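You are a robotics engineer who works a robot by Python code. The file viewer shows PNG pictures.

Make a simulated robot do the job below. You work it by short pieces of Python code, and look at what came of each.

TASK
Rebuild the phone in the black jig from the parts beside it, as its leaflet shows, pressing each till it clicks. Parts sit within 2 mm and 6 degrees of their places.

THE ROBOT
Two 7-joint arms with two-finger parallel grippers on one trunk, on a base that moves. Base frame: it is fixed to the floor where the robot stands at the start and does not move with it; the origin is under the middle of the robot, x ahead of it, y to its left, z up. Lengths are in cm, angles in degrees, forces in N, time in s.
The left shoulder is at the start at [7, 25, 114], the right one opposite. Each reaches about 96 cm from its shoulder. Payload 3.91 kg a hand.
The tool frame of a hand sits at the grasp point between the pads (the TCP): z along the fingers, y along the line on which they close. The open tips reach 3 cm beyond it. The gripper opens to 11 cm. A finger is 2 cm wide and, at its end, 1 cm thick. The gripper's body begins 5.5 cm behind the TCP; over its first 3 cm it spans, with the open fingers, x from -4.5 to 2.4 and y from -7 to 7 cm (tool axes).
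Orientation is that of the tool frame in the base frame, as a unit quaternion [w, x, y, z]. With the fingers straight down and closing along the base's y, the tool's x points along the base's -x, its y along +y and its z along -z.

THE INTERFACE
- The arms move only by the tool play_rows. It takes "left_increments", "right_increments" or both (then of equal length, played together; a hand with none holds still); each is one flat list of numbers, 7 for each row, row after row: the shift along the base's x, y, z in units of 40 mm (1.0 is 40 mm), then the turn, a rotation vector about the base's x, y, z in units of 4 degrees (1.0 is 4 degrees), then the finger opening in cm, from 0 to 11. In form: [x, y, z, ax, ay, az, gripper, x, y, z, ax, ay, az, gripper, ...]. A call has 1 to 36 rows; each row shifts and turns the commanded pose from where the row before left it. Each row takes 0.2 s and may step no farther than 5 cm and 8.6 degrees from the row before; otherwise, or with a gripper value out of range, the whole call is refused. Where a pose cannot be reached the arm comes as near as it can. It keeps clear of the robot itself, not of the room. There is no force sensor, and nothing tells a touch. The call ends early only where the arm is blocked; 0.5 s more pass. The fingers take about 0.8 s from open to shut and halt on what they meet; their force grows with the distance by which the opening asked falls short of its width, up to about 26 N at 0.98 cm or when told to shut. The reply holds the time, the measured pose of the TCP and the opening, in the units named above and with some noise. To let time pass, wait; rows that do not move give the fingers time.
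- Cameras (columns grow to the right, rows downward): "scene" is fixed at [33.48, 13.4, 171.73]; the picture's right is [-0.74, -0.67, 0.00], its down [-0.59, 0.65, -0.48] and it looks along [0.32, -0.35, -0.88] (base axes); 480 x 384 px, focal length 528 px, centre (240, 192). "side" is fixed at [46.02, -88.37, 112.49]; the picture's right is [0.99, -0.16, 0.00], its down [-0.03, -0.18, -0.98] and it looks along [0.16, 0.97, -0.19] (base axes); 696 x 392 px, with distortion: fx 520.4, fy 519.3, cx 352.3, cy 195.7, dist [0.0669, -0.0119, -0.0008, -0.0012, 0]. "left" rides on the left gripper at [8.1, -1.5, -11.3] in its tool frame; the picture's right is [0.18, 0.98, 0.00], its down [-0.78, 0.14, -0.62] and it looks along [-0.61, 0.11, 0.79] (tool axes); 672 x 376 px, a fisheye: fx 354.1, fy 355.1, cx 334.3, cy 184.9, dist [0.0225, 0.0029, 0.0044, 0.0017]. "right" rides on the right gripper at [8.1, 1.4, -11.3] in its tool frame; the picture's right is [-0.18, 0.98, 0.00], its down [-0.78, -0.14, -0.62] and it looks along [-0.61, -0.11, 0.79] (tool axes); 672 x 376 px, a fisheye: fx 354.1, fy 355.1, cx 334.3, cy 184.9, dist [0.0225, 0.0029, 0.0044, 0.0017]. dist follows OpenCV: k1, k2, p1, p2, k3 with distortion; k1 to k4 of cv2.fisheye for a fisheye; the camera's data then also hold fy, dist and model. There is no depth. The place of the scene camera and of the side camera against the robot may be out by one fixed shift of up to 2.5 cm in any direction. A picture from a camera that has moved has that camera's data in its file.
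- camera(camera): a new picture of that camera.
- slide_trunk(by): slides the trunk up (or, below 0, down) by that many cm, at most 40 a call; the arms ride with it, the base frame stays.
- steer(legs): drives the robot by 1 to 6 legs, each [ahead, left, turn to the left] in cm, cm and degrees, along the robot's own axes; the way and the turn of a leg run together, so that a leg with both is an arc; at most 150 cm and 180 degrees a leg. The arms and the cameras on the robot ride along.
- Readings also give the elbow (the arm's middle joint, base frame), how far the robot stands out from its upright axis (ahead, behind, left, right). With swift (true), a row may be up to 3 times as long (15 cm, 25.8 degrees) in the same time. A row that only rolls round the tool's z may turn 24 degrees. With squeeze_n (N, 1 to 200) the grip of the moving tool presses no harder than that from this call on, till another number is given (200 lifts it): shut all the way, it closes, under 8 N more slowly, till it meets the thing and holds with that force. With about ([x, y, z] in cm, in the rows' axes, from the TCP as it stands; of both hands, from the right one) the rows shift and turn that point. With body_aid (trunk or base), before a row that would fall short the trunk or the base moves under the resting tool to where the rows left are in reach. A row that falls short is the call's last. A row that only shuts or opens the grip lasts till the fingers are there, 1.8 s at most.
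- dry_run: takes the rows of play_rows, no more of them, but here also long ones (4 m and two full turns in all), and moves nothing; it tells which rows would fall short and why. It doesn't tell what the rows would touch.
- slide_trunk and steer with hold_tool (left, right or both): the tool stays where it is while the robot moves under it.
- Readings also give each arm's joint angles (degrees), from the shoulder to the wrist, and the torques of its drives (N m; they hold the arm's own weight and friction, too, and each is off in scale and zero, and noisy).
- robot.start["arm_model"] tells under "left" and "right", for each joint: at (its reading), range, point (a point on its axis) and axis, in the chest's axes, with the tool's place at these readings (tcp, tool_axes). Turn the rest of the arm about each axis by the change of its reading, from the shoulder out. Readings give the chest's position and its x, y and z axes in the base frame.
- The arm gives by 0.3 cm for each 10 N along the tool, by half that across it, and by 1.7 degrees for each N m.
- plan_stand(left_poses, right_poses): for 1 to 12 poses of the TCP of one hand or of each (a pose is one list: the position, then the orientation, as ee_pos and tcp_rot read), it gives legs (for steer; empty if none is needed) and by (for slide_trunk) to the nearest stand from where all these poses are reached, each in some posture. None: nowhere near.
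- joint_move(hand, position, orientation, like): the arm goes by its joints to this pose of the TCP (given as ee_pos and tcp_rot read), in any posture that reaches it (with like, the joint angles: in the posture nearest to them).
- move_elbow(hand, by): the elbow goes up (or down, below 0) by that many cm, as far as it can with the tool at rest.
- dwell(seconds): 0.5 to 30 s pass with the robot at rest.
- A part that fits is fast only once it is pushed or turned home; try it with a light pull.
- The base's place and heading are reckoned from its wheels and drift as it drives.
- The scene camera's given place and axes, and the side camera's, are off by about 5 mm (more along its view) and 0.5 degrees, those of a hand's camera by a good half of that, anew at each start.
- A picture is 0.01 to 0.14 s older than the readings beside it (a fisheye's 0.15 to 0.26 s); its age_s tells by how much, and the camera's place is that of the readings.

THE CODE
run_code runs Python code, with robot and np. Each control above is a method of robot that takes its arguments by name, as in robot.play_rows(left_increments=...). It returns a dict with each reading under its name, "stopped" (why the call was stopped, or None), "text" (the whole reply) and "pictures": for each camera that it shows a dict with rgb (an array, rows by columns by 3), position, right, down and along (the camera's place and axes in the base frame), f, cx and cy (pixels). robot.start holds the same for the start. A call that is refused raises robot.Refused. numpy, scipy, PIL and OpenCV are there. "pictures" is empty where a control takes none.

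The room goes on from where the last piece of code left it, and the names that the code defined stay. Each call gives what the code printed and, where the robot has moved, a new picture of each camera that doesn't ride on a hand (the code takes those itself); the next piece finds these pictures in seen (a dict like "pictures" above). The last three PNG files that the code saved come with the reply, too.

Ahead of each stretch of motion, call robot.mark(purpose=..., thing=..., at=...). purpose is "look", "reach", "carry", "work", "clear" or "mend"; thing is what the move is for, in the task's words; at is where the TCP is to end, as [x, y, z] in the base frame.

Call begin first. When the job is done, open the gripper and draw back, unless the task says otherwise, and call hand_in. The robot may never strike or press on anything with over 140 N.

Request:
begin()

```text
The code runs in /workdir/runs/start0.
time: 0.0
left_ee_pos: [63.08, 14.35, 114.01]
left_tcp_rot: [-0.002, 0.0, 1.0, 0.001]
left_width: 10.99
left_joint angles: [99.3, 29.0, -74.9, 84.4, -83.5, 110.1, -122.4]
left_joint torques: [25.78, 0.54, 11.11, -0.28, -0.07, 0.0, -0.18]
left_elbow: [42.21, 42.8, 120.47]
right_ee_pos: [46.73, -34.15, 105.06]
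right_tcp_rot: [-0.001, 0.0, 1.0, 0.001]
right_width: 11.02
right_joint angles: [69.1, 63.8, -47.0, 121.0, -85.6, 115.1, -125.3]
right_joint torques: [14.57, 3.64, 9.32, 1.68, 0.3, 0.08, 0.33]
right_elbow: [25.07, -60.18, 108.69]
trunk travel left (down, up): [-57.5, 36.5]
robot x, y, heading: [-0.12, 0.01, 0.1]
stands out: [68.5, 29.0, 50.8, 68.8]
chest position: [0.37, -0.1, 114.03]
chest axes: [[1.0, 0.0, -0.0039], [0.0, 1.0, 0.0008], [0.0039, -0.0008, 1.0]]
at 0 s; pictures: scene, side
```

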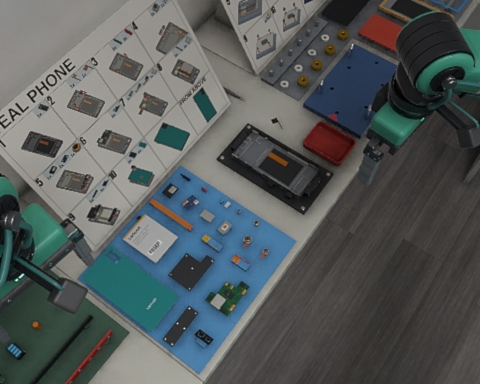

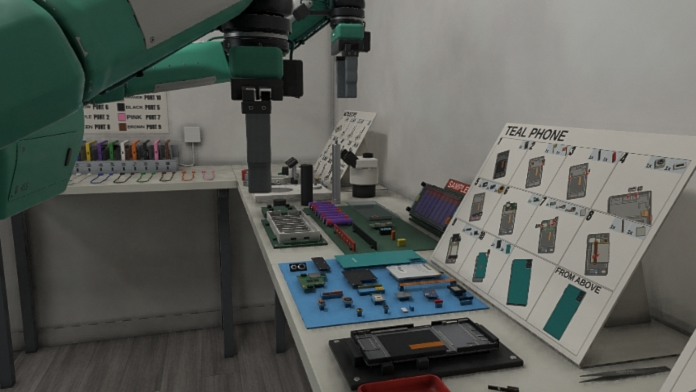

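```python
from PIL import Image
import cv2, os
print(robot.start.keys())
print(robot.start['text'] if 'text' in robot.start else '')
print(robot.start['arm_model'])
for c in ['scene','side','left','right']:
    r=robot.camera(camera=c)
    p=r['pictures'][c]
    print(c,{k:v for k,v in p.items() if k!='rgb'})
    Image.fromarray(p['rgb']).save(f'{c}0.png')
    im=Image.fromarray(p['rgb']); im.resize((im.width*3,im.height*3),Image.LANCZOS).save(f'{c}0x.png')
print(os.getcwd())
```

```text
dict_keys(['stopped', 'text', 'time', 'left_ee_pos', 'left_tcp_rot', 'left_width', 'left_joint angles', 'left_joint torques', 'left_elbow', 'right_ee_pos', 'right_tcp_rot', 'right_width', 'right_joint angles', 'right_joint torques', 'right_elbow', 'trunk travel left (down, up)', 'robot x, y, heading', 'stands out', 'chest position', 'chest axes', 'pictures', 'arm_model'])
time: 0.0
left_ee_pos: [63.08, 14.35, 114.01]
left_tcp_rot: [-0.002, 0.0, 1.0, 0.001]
left_width: 10.99
left_joint angles: [99.3, 29.0, -74.9, 84.4, -83.5, 110.1, -122.4]
left_joint torques: [25.78, 0.54, 11.11, -0.28, -0.07, 0.0, -0.18]
left_elbow: [42.21, 42.8, 120.47]
right_ee_pos: [46.73, -34.15, 105.06]
right_tcp_rot: [-0.001, 0.0, 1.0, 0.001]
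right_width: 11.02
right_joint angles: [69.1, 63.8, -47.0, 121.0, -85.6, 115.1, -125.3]
right_joint torques: [14.57, 3.64, 9.32, 1.68, 0.3, 0.08, 0.33]
right_elbow: [25.07, -60.18, 108.69]
trunk travel left (down, up): [-57.5, 36.5]
robot x, y, heading: [-0.12, 0.01, 0.1]
stands out: [68.5, 29.0, 50.8, 68.8]
chest position: [0.37, -0.1, 114.03]
chest axes: [[1.0, 0.0, -0.0039], [0.0, 1.0, 0.0008], [0.0039, -0.0008, 1.0]]
{'left': {'at': [99.35, 29.04, -74.88, 84.39, -83.5, 110.15, -122.37], 'range': [[-66.0, 170.0], [-23.0, 147.0], [-147.0, 147.0], [2.0, 144.0], [-164.0, 164.0], [-115.0, 115.0], [-172.0, 172.0]], 'point': [[6.56, 17.53, 0.04], [6.56, 25.09, 0.04], [16.9, 30.92, 1.78], [41.88, 42.83, 6.51], [49.45, 34.58, 10.85], [62.05, 14.65, 19.62], [62.09, 14.64, 14.12]], 'axis': [[0.0, -1.0, 0.0008], [-0.1662, 0.0008, 0.9861], [-0.8621, -0.4856, -0.1449], [0.2853, -0.2288, -0.9307], [-0.501, 0.7922, -0.3484], [0.8441, 0.5361, 0.0053], [-0.0067, 0.0007, 1.0]], 'slides': [False, False, False, False, False, False, False], 'tcp': [62.18, 14.63, 0.62], 'tool_axes': [[-1.0, -0.0009, -0.0067], [-0.0009, 1.0, -0.0007], [0.0067, -0.0007, -1.0]]}, 'right': {'at': [69.08, 63.82, -47.01, 120.96, -85.59, 115.13, -125.35], 'range': [[-66.0, 170.0], [-23.0, 147.0], [-147.0, 147.0], [2.0, 144.0], [-164.0, 164.0], [-115.0, 115.0], [-172.0, 172.0]], 'point': [[6.56, -17.35, 0.07], [6.56, -24.91, 0.08], [11.51, -35.68, -1.78], [24.78, -60.16, -5.32], [32.53, -52.62, -0.11], [45.64, -34.03, 10.65], [45.68, -34.04, 5.15]], 'axis': [[0.0, -1.0, 0.0008], [-0.3535, -0.0008, -0.9354], [0.4127, -0.8975, -0.1552], [-0.3138, -0.3001, 0.9008], [0.5209, 0.7388, 0.4276], [-0.8156, 0.5786, -0.006], [0.0068, -0.0008, -1.0]], 'slides': [False, False, False, False, False, False, False], 'tcp': [45.77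, -34.05, -8.35], 'tool_axes': [[-1.0, 0.0001, -0.0068], [0.0001, 1.0, -0.0008], [0.0068, -0.0008, -1.0]]}}
scene {'position': array([ 33.48,  13.4 , 171.73]), 'right': array([-0.7407, -0.6719,  0.    ]), 'down': array([-0.59  ,  0.6504, -0.4783]), 'along': array([ 0.3214, -0.3543, -0.8782]), 'f': 527.5, 'cx': 240.0, 'cy': 192.0, 'age_s': 0.097}
side {'position': array([ 46.02, -88.37, 112.49]), 'right': array([ 0.9872, -0.1595,  0.    ]), 'down': array([-0.0295, -0.1827, -0.9827]), 'along': array([ 0.1568,  0.9701, -0.1851]), 'f': 520.4, 'cx': 352.3, 'cy': 195.7, 'fy': 519.3, 'dist': array([ 0.0669, -0.0119, -0.0008, -0.0012,  0.    ]), 'model': 'radial', 'age_s': 0.091}
left {'position': array([ 55.04,  13.09, 125.43]), 'right': array([-1.810e-01,  9.835e-01, -8.000e-04]), 'down': array([0.7758, 0.1433, 0.6145]), 'along': array([ 0.6044,  0.1107, -0.789 ]), 'f': 354.1, 'cx': 334.3, 'cy': 184.9, 'fy': 355.1, 'dist': array([0.0225, 0.0029, 0.0044, 0.0017]), 'model': 'fisheye', 'age_s': 0.23}
right {'position': array([ 38.51, -32.88, 116.52]), 'right': array([1.798e-01, 9.837e-01, 3.000e-04]), 'down': array([ 0.7755, -0.1419,  0.6152]), 'along': array([ 0.6052, -0.1104, -0.7884]), 'f': 354.1, 'cx': 334.3, 'cy': 184.9, 'fy': 355.1, 'dist': array([0.0225, 0.0029, 0.0044, 0.0017]), 'model': 'fisheye', 'age_s': 0.237}
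/workdir/runs/start0
at 0 s; pictures: side0.png, left0.png, right0.png
```

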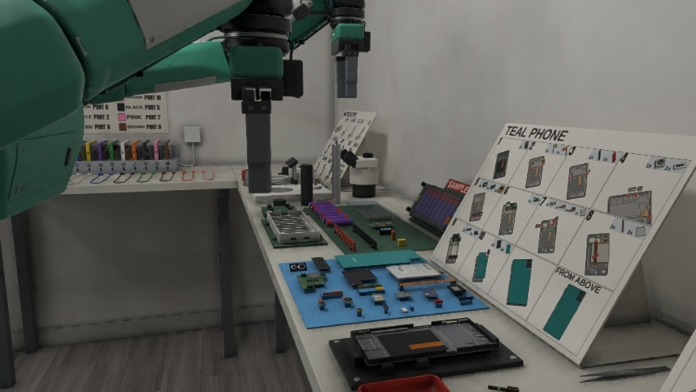

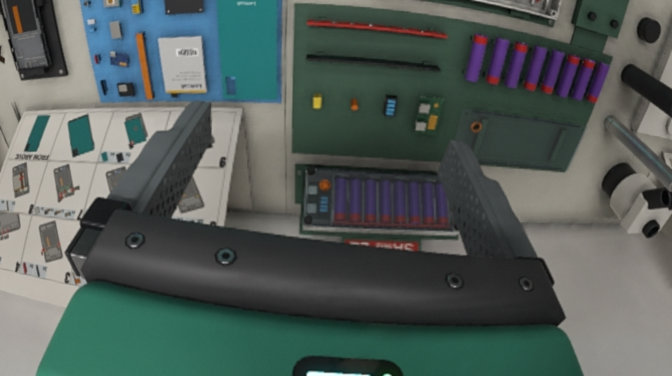

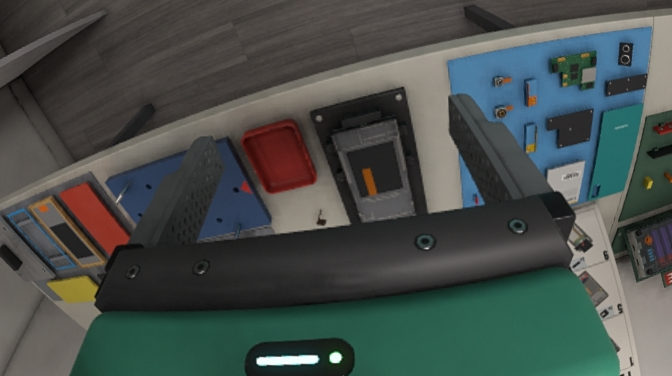

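View /workdir/runs/start0/scene0x.png

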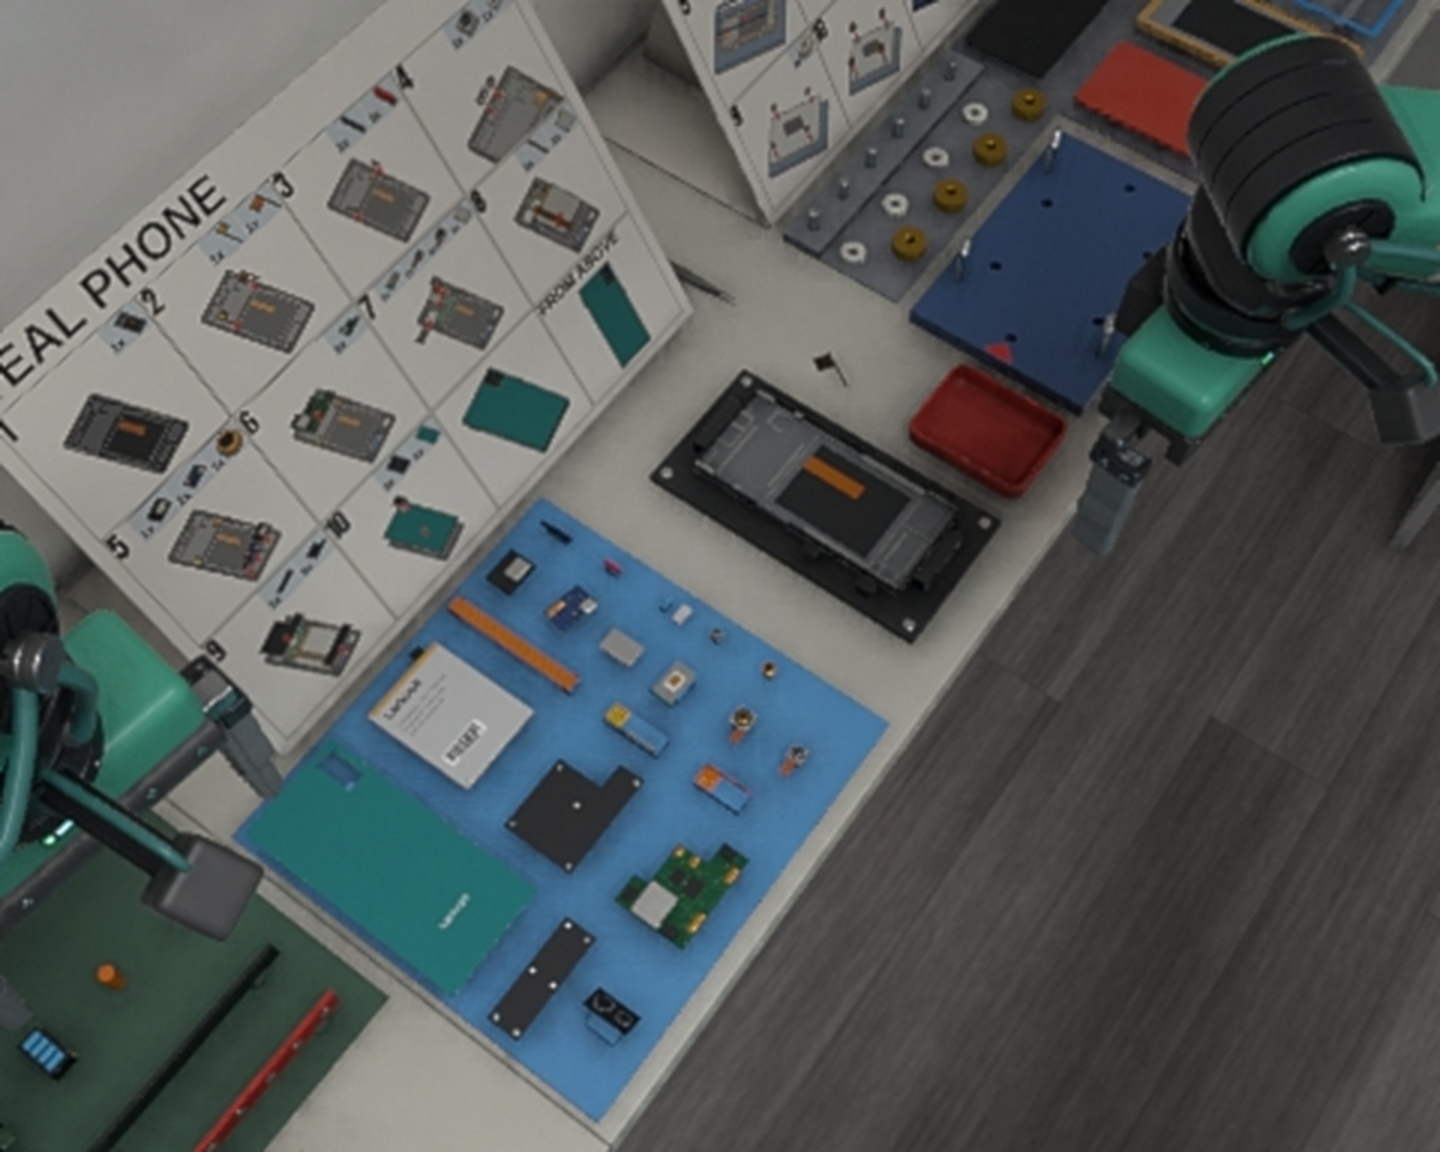

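View /workdir/runs/start0/side0x.png

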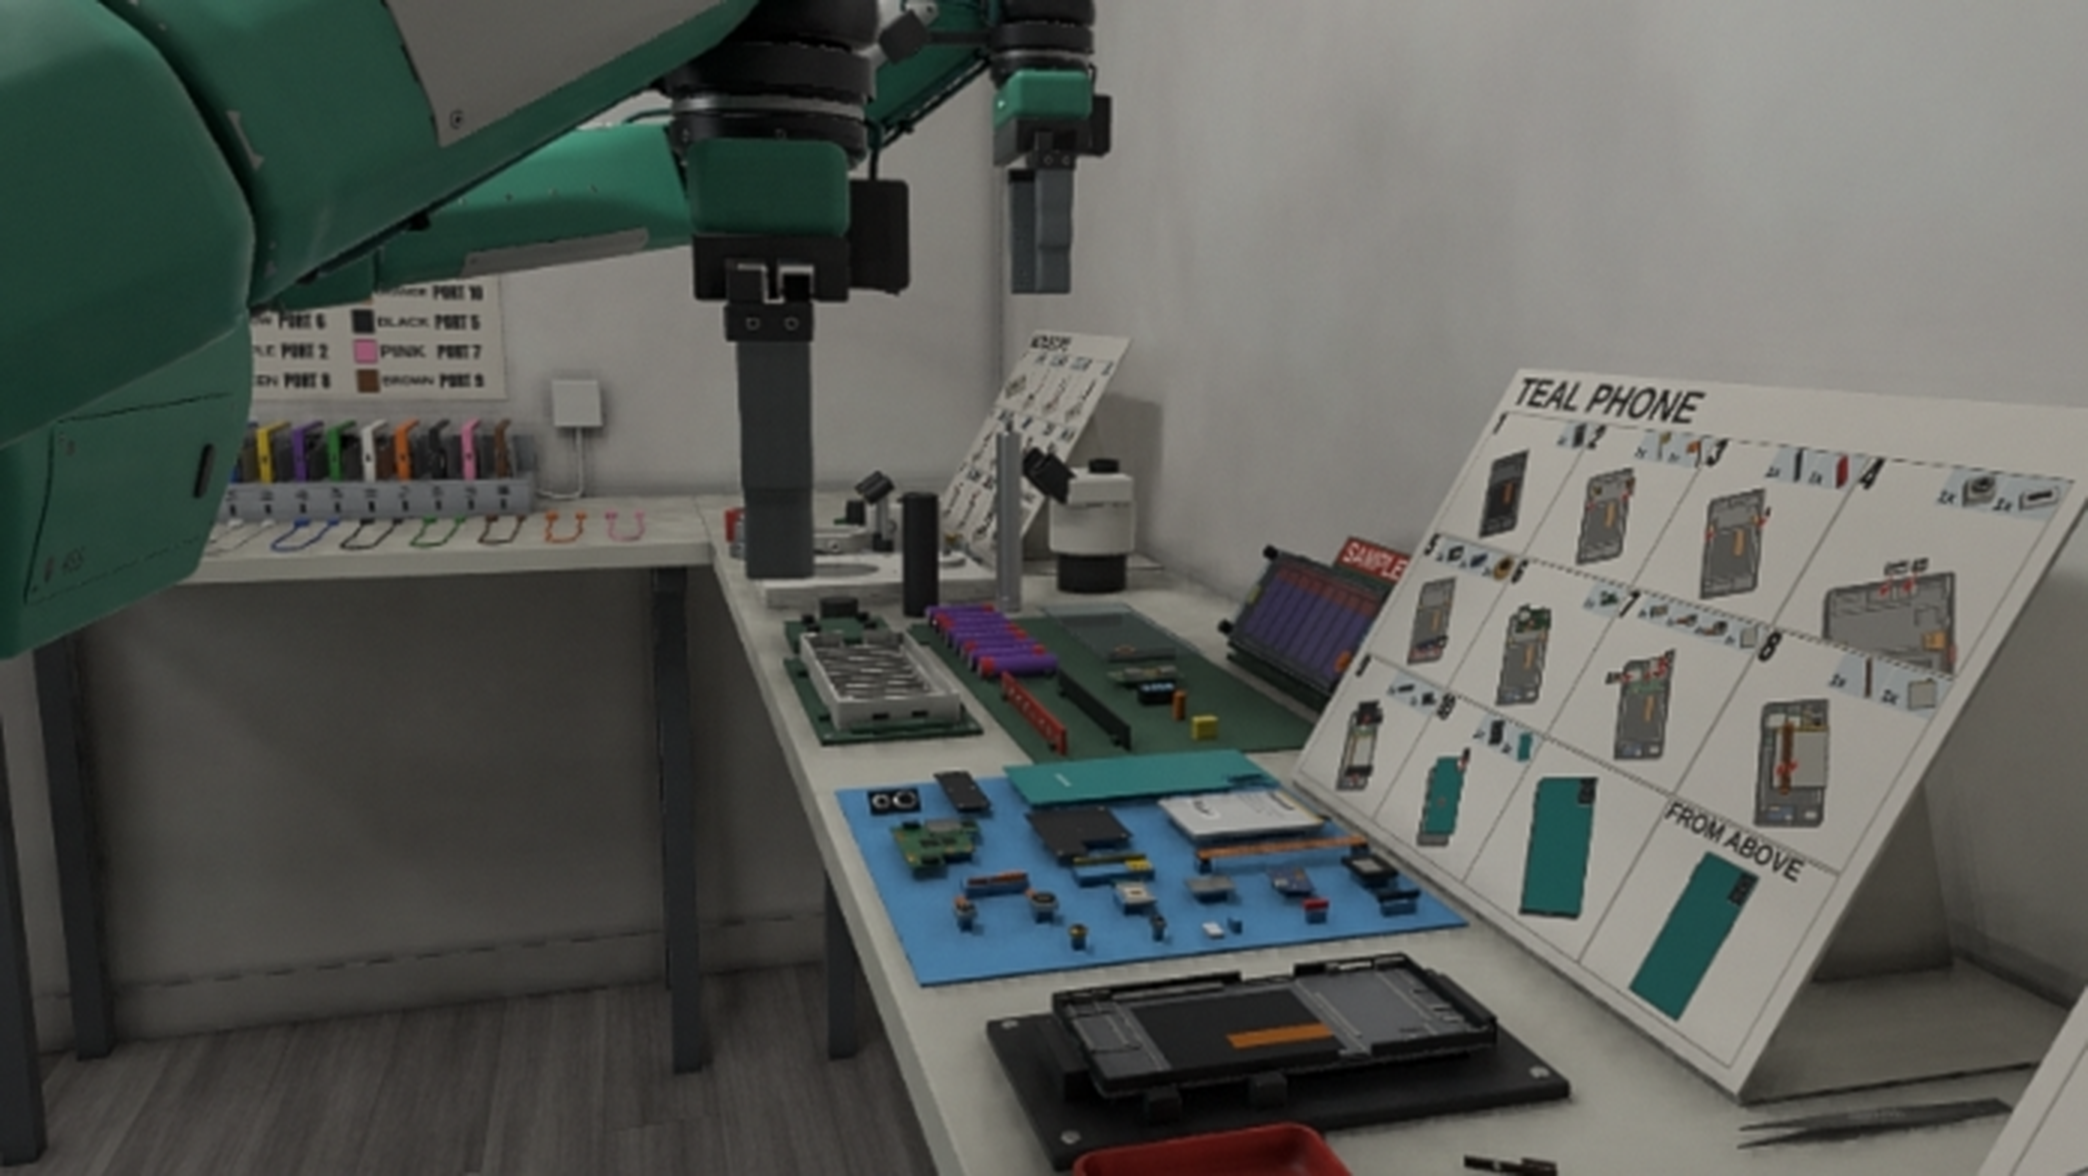

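View /workdir/runs/start0/right0x.png

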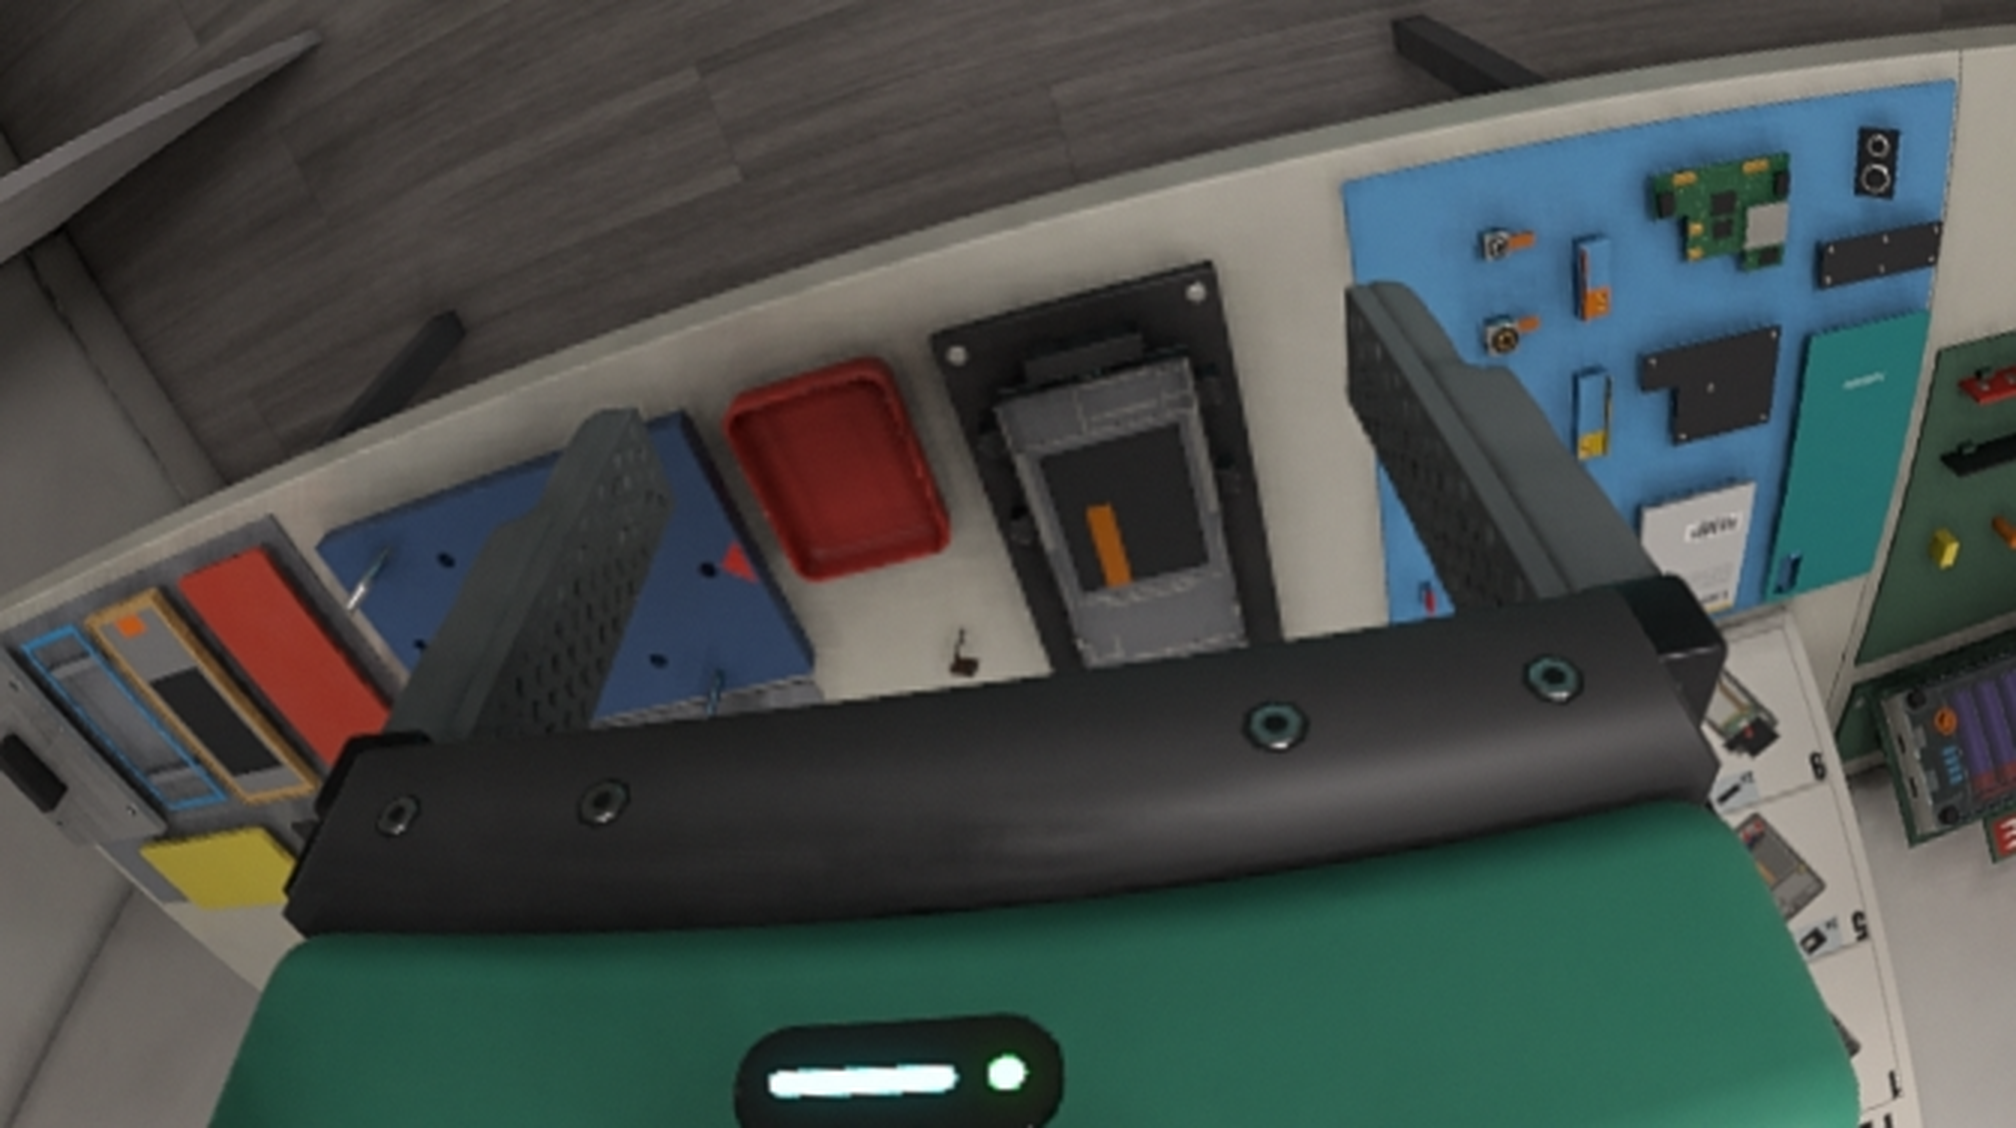

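View /workdir/runs/start0/left0x.png

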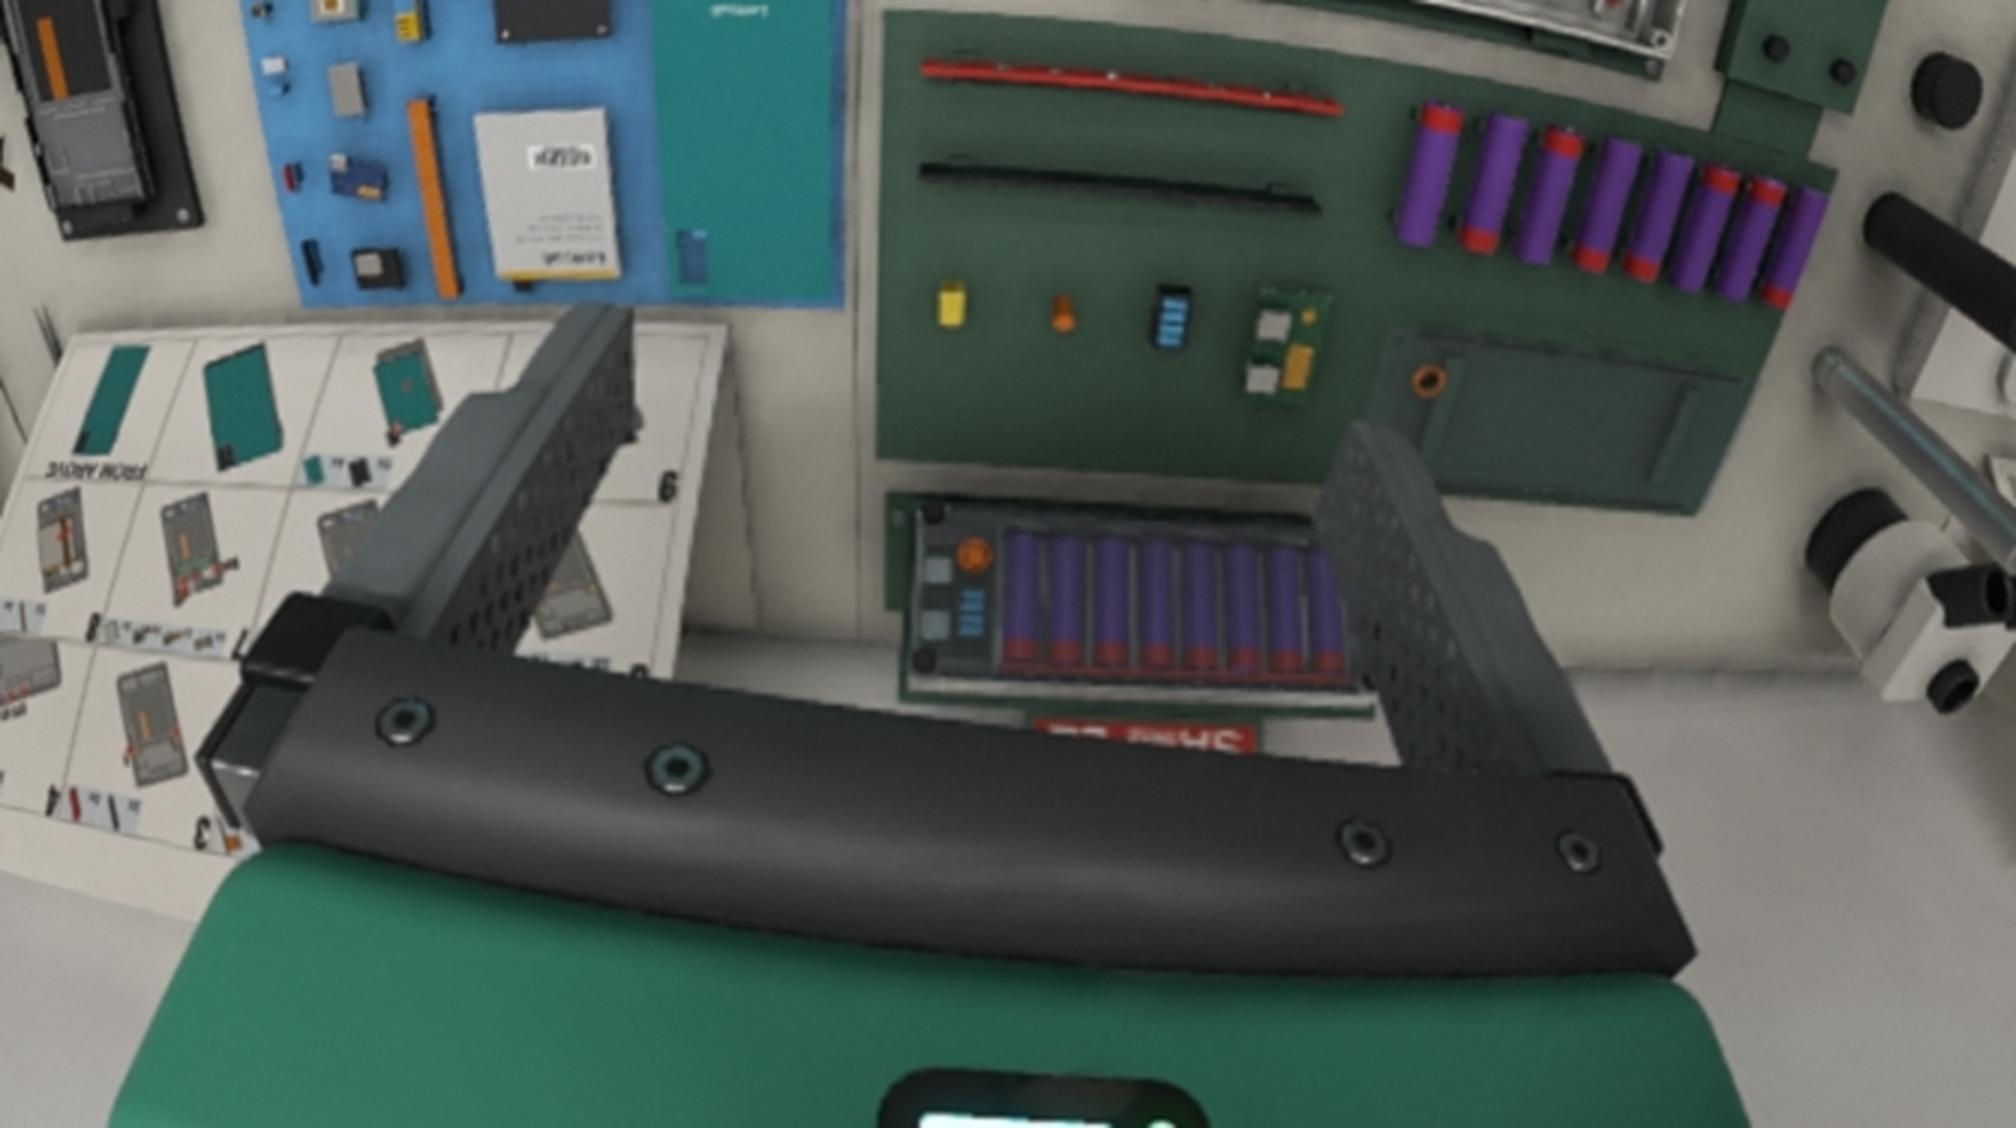

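```python
import pickle, time
from scipy.spatial.transform import Rotation as Rot
def grab(c,n=8):
    ims=[];P=[]
    for i in range(n):
        r=robot.camera(camera=c); p=r['pictures'][c]
        ims.append(p['rgb'].astype(np.float32)); P.append(p)
    q=dict(P[-1]); q['rgb']=np.mean(ims,0); q['name']=c
    for k in ['position','right','down','along']:
        q[k]=np.mean([p[k] for p in P],0)
    q['ims']=ims
    q['reply']={k:v for k,v in r.items() if k not in('pictures',)}
    return q
def camR(p):
    R=np.array([p['right'],p['down'],p['along']],float)
    u,s,vt=np.linalg.svd(R); return u@vt
def proj(p,X):
    X=np.asarray(X,float); sh=X.shape[:-1]
    Y=(X.reshape(-1,3)-p['position'])@camR(p).T
    m=p.get('model'); fx=p['f']; fy=p.get('fy',fx)
    if m=='fisheye':
        r=np.hypot(Y[:,0],Y[:,1]); th=np.arctan2(r,Y[:,2]); k=p['dist']
        td=th*(1+k[0]*th**2+k[1]*th**4+k[2]*th**6+k[3]*th**8)
        s=td/np.maximum(r,1e-9); x=Y[:,0]*s; y=Y[:,1]*s
    else:
        x=Y[:,0]/Y[:,2]; y=Y[:,1]/Y[:,2]
        if m=='radial':
            k1,k2,p1,p2,k3=p['dist']; r2=x*x+y*y; g=1+k1*r2+k2*r2**2+k3*r2**3
            x,y=x*g+2*p1*x*y+p2*(r2+2*x*x), y*g+p1*(r2+2*y*y)+2*p2*x*y
    return np.stack([fx*x+p['cx'],fy*y+p['cy']],-1).reshape(sh+(2,))
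def ray(p,uv):
    uv=np.asarray(uv,float); sh=uv.shape[:-1]; uv=uv.reshape(-1,2)
    m=p.get('model'); fx=p['f']; fy=p.get('fy',fx)
    x=(uv[:,0]-p['cx'])/fx; y=(uv[:,1]-p['cy'])/fy
    if m=='fisheye':
        td=np.hypot(x,y); th=td.copy(); k=p['dist']
        for i in range(20): th=td/(1+k[0]*th**2+k[1]*th**4+k[2]*th**6+k[3]*th**8)
        s=np.sin(th)/np.maximum(td,1e-9); d=np.stack([x*s,y*s,np.cos(th)],-1)
    else:
        if m=='radial':
            k1,k2,p1,p2,k3=p['dist']; x0,y0=x.copy(),y.copy()
            for i in range(20):
                r2=x*x+y*y; g=1+k1*r2+k2*r2**2+k3*r2**3
                x,y=(x0-2*p1*x*y-p2*(r2+2*x*x))/g,(y0-p1*(r2+2*y*y)-2*p2*x*y)/g
        d=np.stack([x,y,np.ones_like(x)],-1); d/=np.linalg.norm(d,axis=1)[:,None]
    return (d@camR(p)).reshape(sh+(3,))
def onz(p,uv,z):
    d=ray(p,uv); t=(z-p['position'][2])/d[...,2]
    return p['position']+d*t[...,None]
def tri(obs):
    A=np.zeros((3,3));b=np.zeros(3)
    for p,uv in obs:
        d=ray(p,uv); M=np.eye(3)-np.outer(d,d); A+=M; b+=M@p['position']
    X=np.linalg.solve(A,b)
    return X,[np.round(proj(p,X)-uv,1) for p,uv in obs]
def save(name,a): Image.fromarray(np.clip(a,0,255).astype(np.uint8)).save(name)
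def crop(p,u0,v0,u1,v1,s=6,gain=1.0,gamma=1.0,grid=0):
    img=p['rgb'] if isinstance(p,dict) else p
    U,V=np.meshgrid(u0+(np.arange(int((u1-u0)*s))+.5)/s-.5,v0+(np.arange(int((v1-v0)*s))+.5)/s-.5)
    a=cv2.remap(np.asarray(img,np.float32),U.astype(np.float32),V.astype(np.float32),cv2.INTER_LANCZOS4)
    a=255*(np.clip(a*gain,0,255)/255)**gamma
    a=np.ascontiguousarray(a.astype(np.uint8))
    if grid:
        for u in range(int(np.ceil(u0/grid))*grid,int(u1),grid):
            x=int((u-u0+.5)*s); cv2.line(a,(x,0),(x,10),(255,255,0),1); cv2.putText(a,str(u),(x+2,22),0,.4,(255,255,0),1)
        for v in range(int(np.ceil(v0/grid))*grid,int(v1),grid):
            y=int((v-v0+.5)*s); cv2.line(a,(0,y),(10,y),(255,255,0),1); cv2.putText(a,str(v),(12,y+4),0,.4,(255,255,0),1)
    return a
t=time.time()
S0={c:grab(c,16) for c in ['scene','side','left','right']}
print(time.time()-t, S0['right']['reply']['time'])
for c in S0: print(c,np.std(S0[c]['ims'],0).mean())
save('a.png',crop(S0['side'],425,115,696,375,6,1.3,grid=20))
save('b.png',crop(S0['scene'],0,0,240,260,6,1.3,grid=20))
save('c.png',crop(S0['side'],270,240,540,392,7,1.3,grid=20))
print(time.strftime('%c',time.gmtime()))
```

```text
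Traceback (most recent call last):
  File "code2", line 72, in <module>
    print(time.time()-t, S0['right']['reply']['time'])
                         ~~~~~~~~~~~~~~~~~~~~^^^^^^^^
KeyError: 'time'
at 0 s; pictures: none, as the robot has not moved
```

```python
print(S0['right']['reply'])
for c in S0: print(c,np.std(S0[c]['ims'],0).mean())
save('a.png',crop(S0['side'],425,115,696,375,6,1.3,grid=20))
save('b.png',crop(S0['scene'],0,0,240,260,6,1.3,grid=20))
save('c.png',crop(S0['side'],270,240,540,392,7,1.3,grid=20))
```

```text
{'stopped': None, 'text': 'taken', 'taken': ''}
scene 0.7291929
side 0.72869664
left 3.5029452
right 3.7482462
at 0 s; pictures: a.png, b.png, c.png
```

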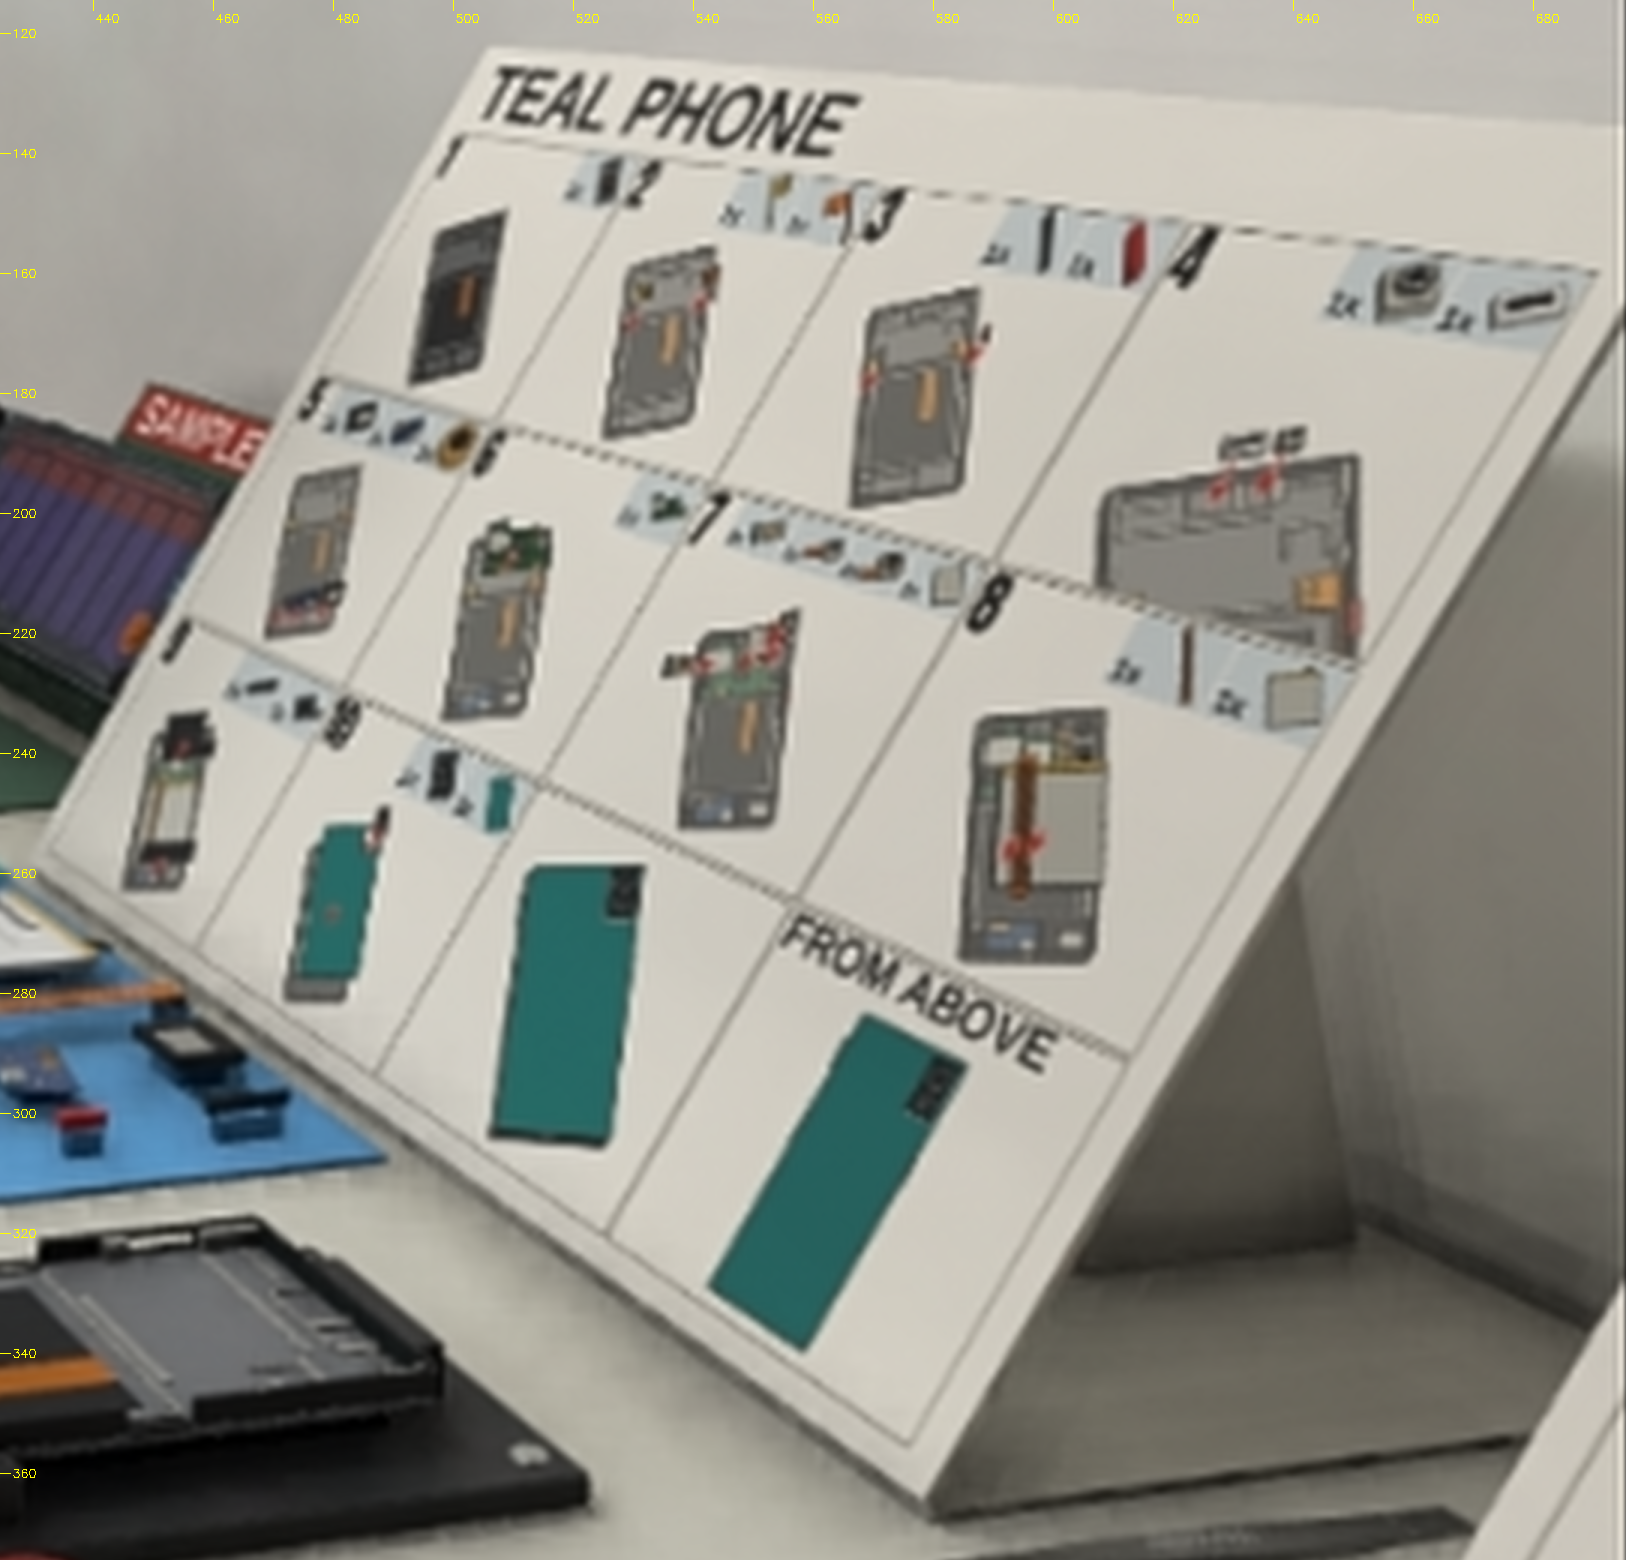

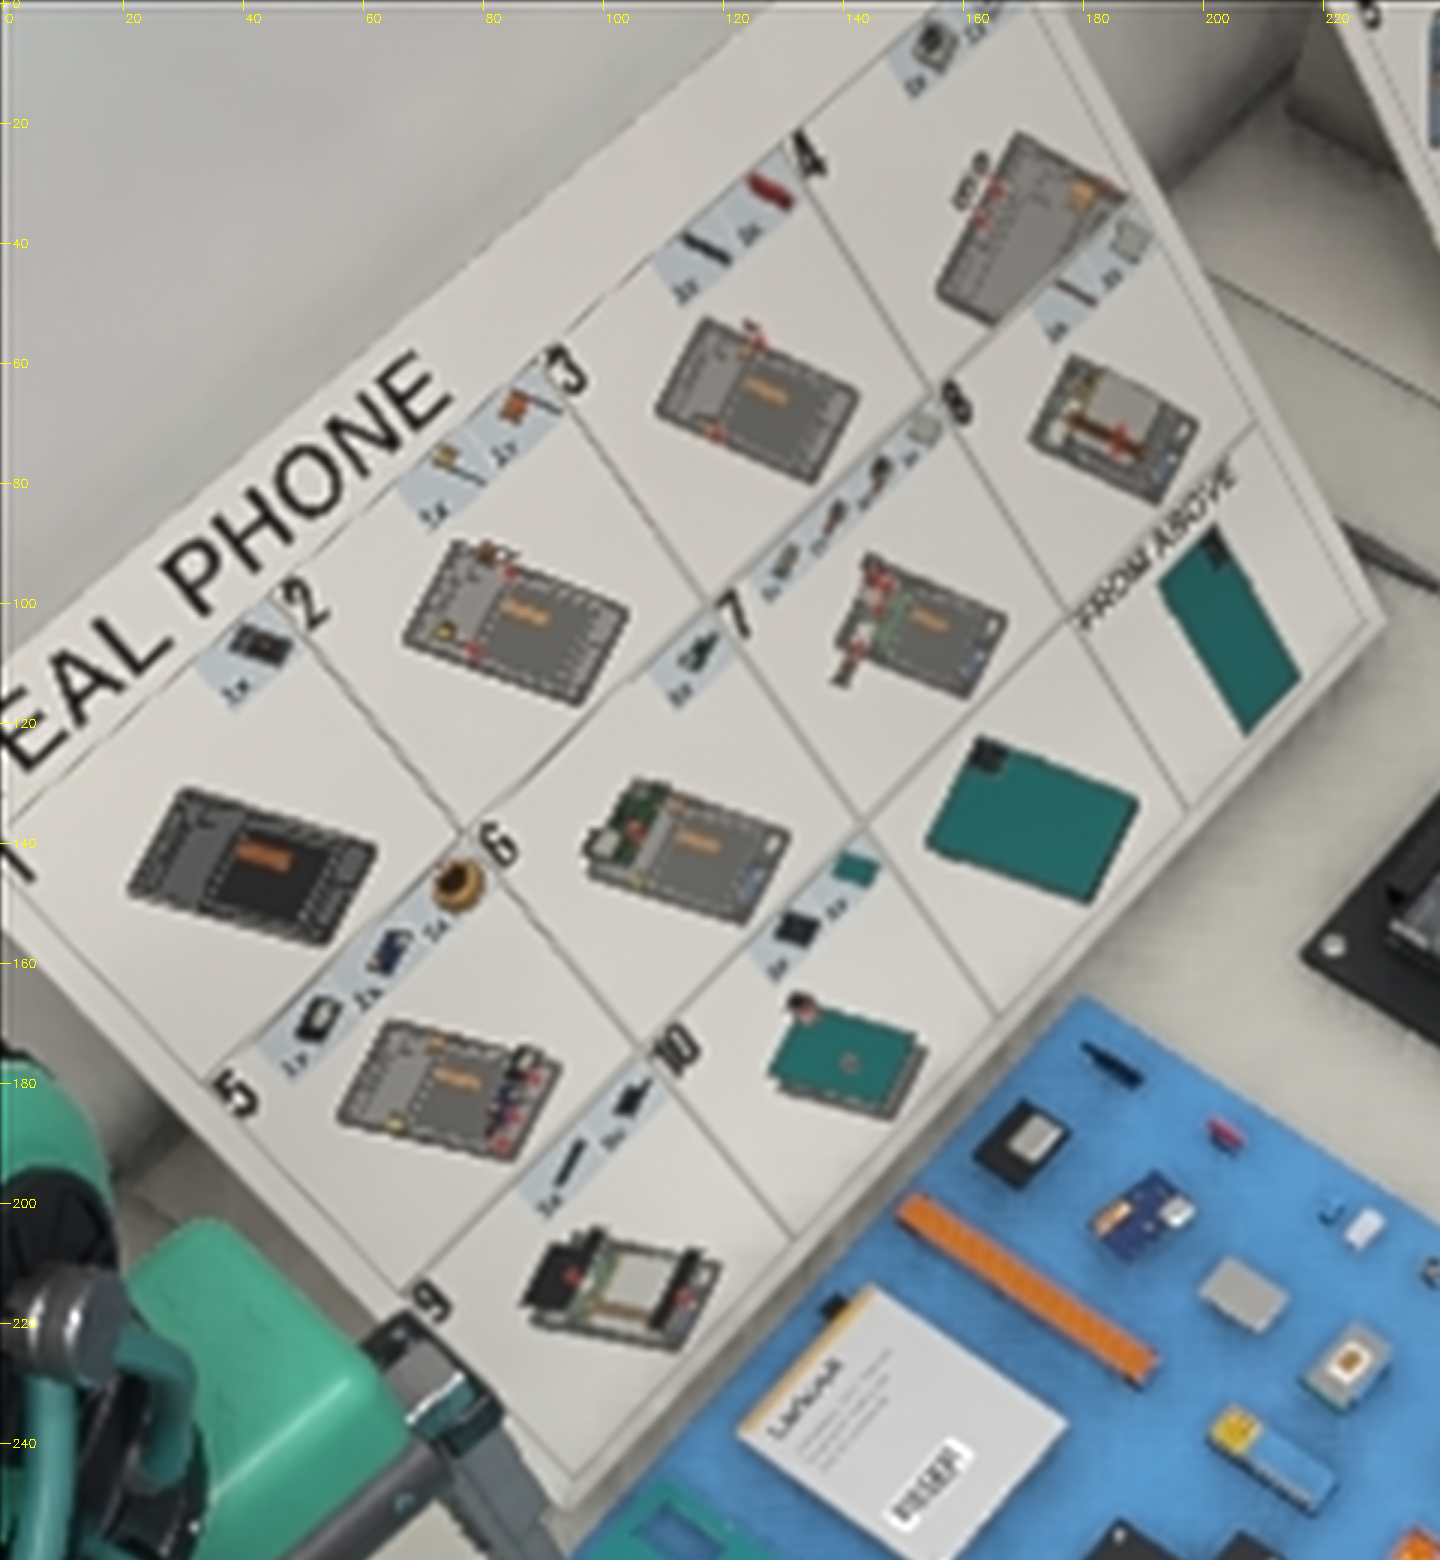

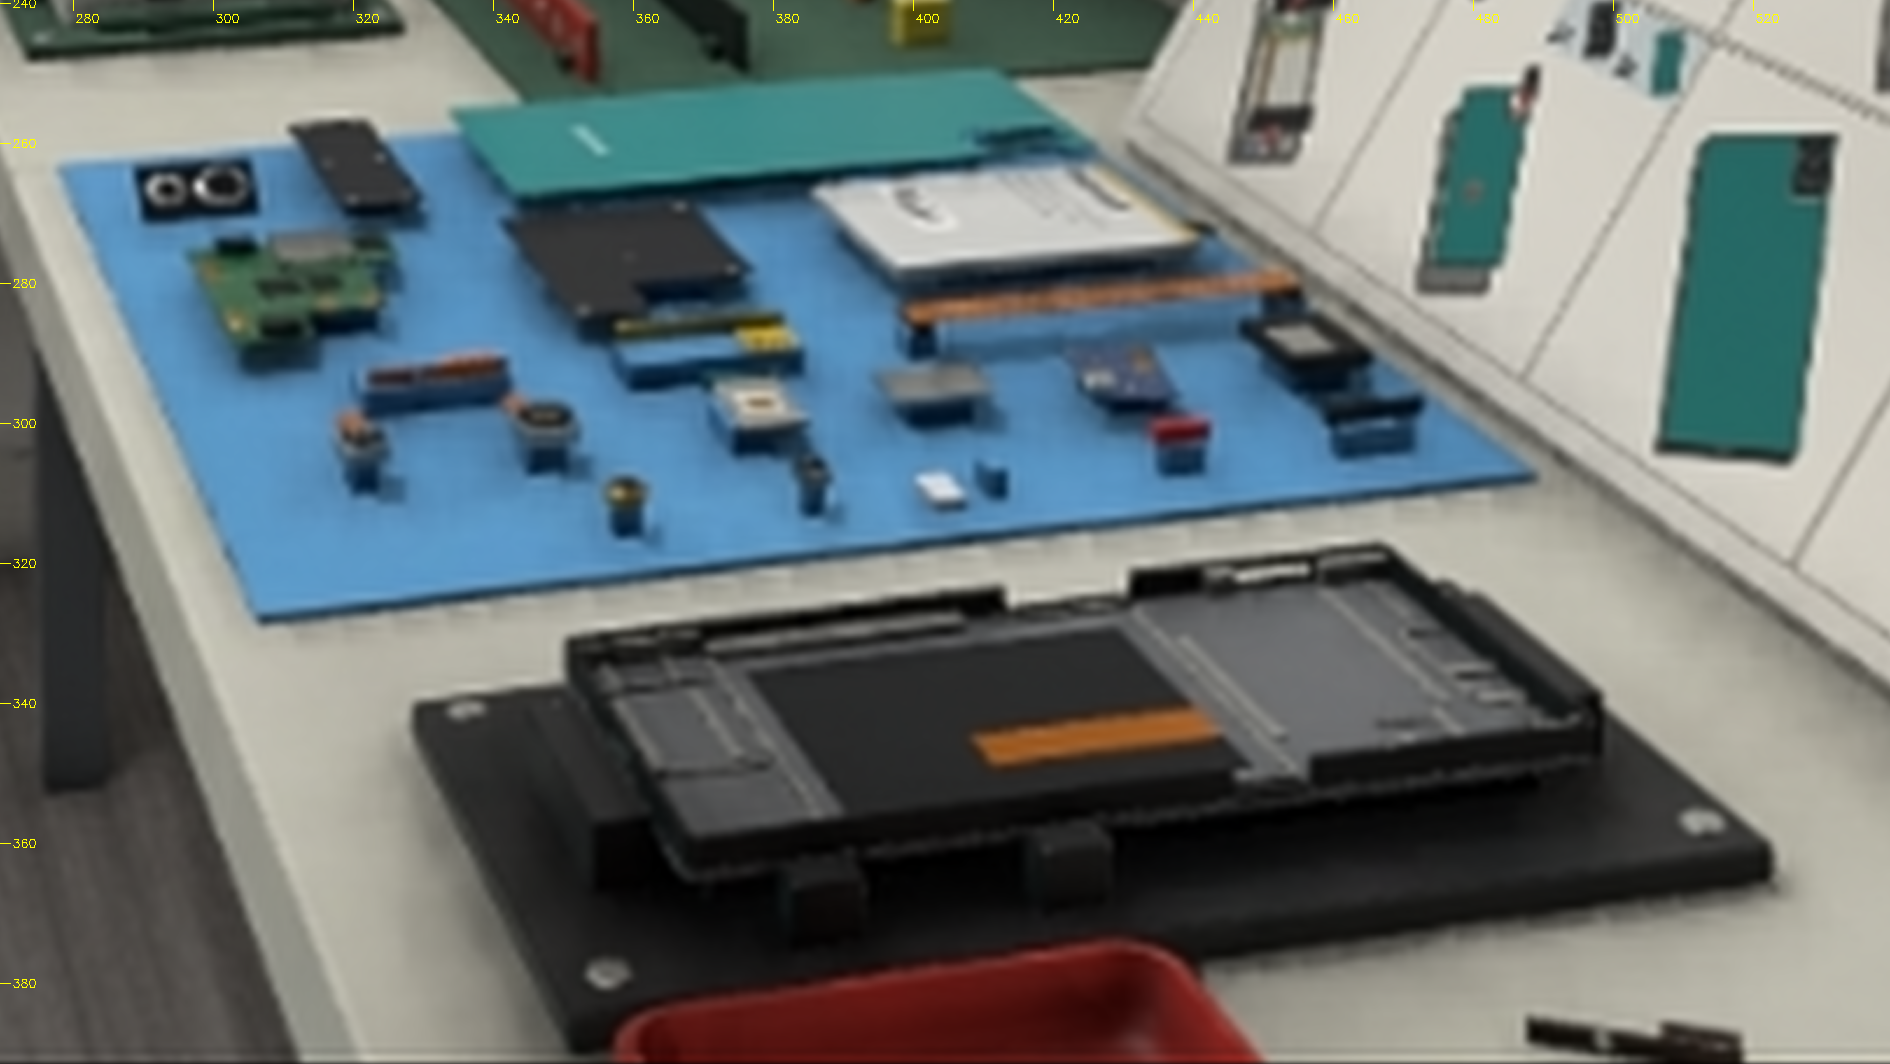

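```python
save('a.png',crop(S0['scene'],70,110,350,384,6,1.3,grid=20))
save('b.png',crop(S0['right'],440,15,660,225,7,1.3,grid=20))
save('c.png',crop(S0['left'],0,0,300,130,6,1.3,grid=20))
```

```text
at 0 s; pictures: a.png, b.png, c.png
```

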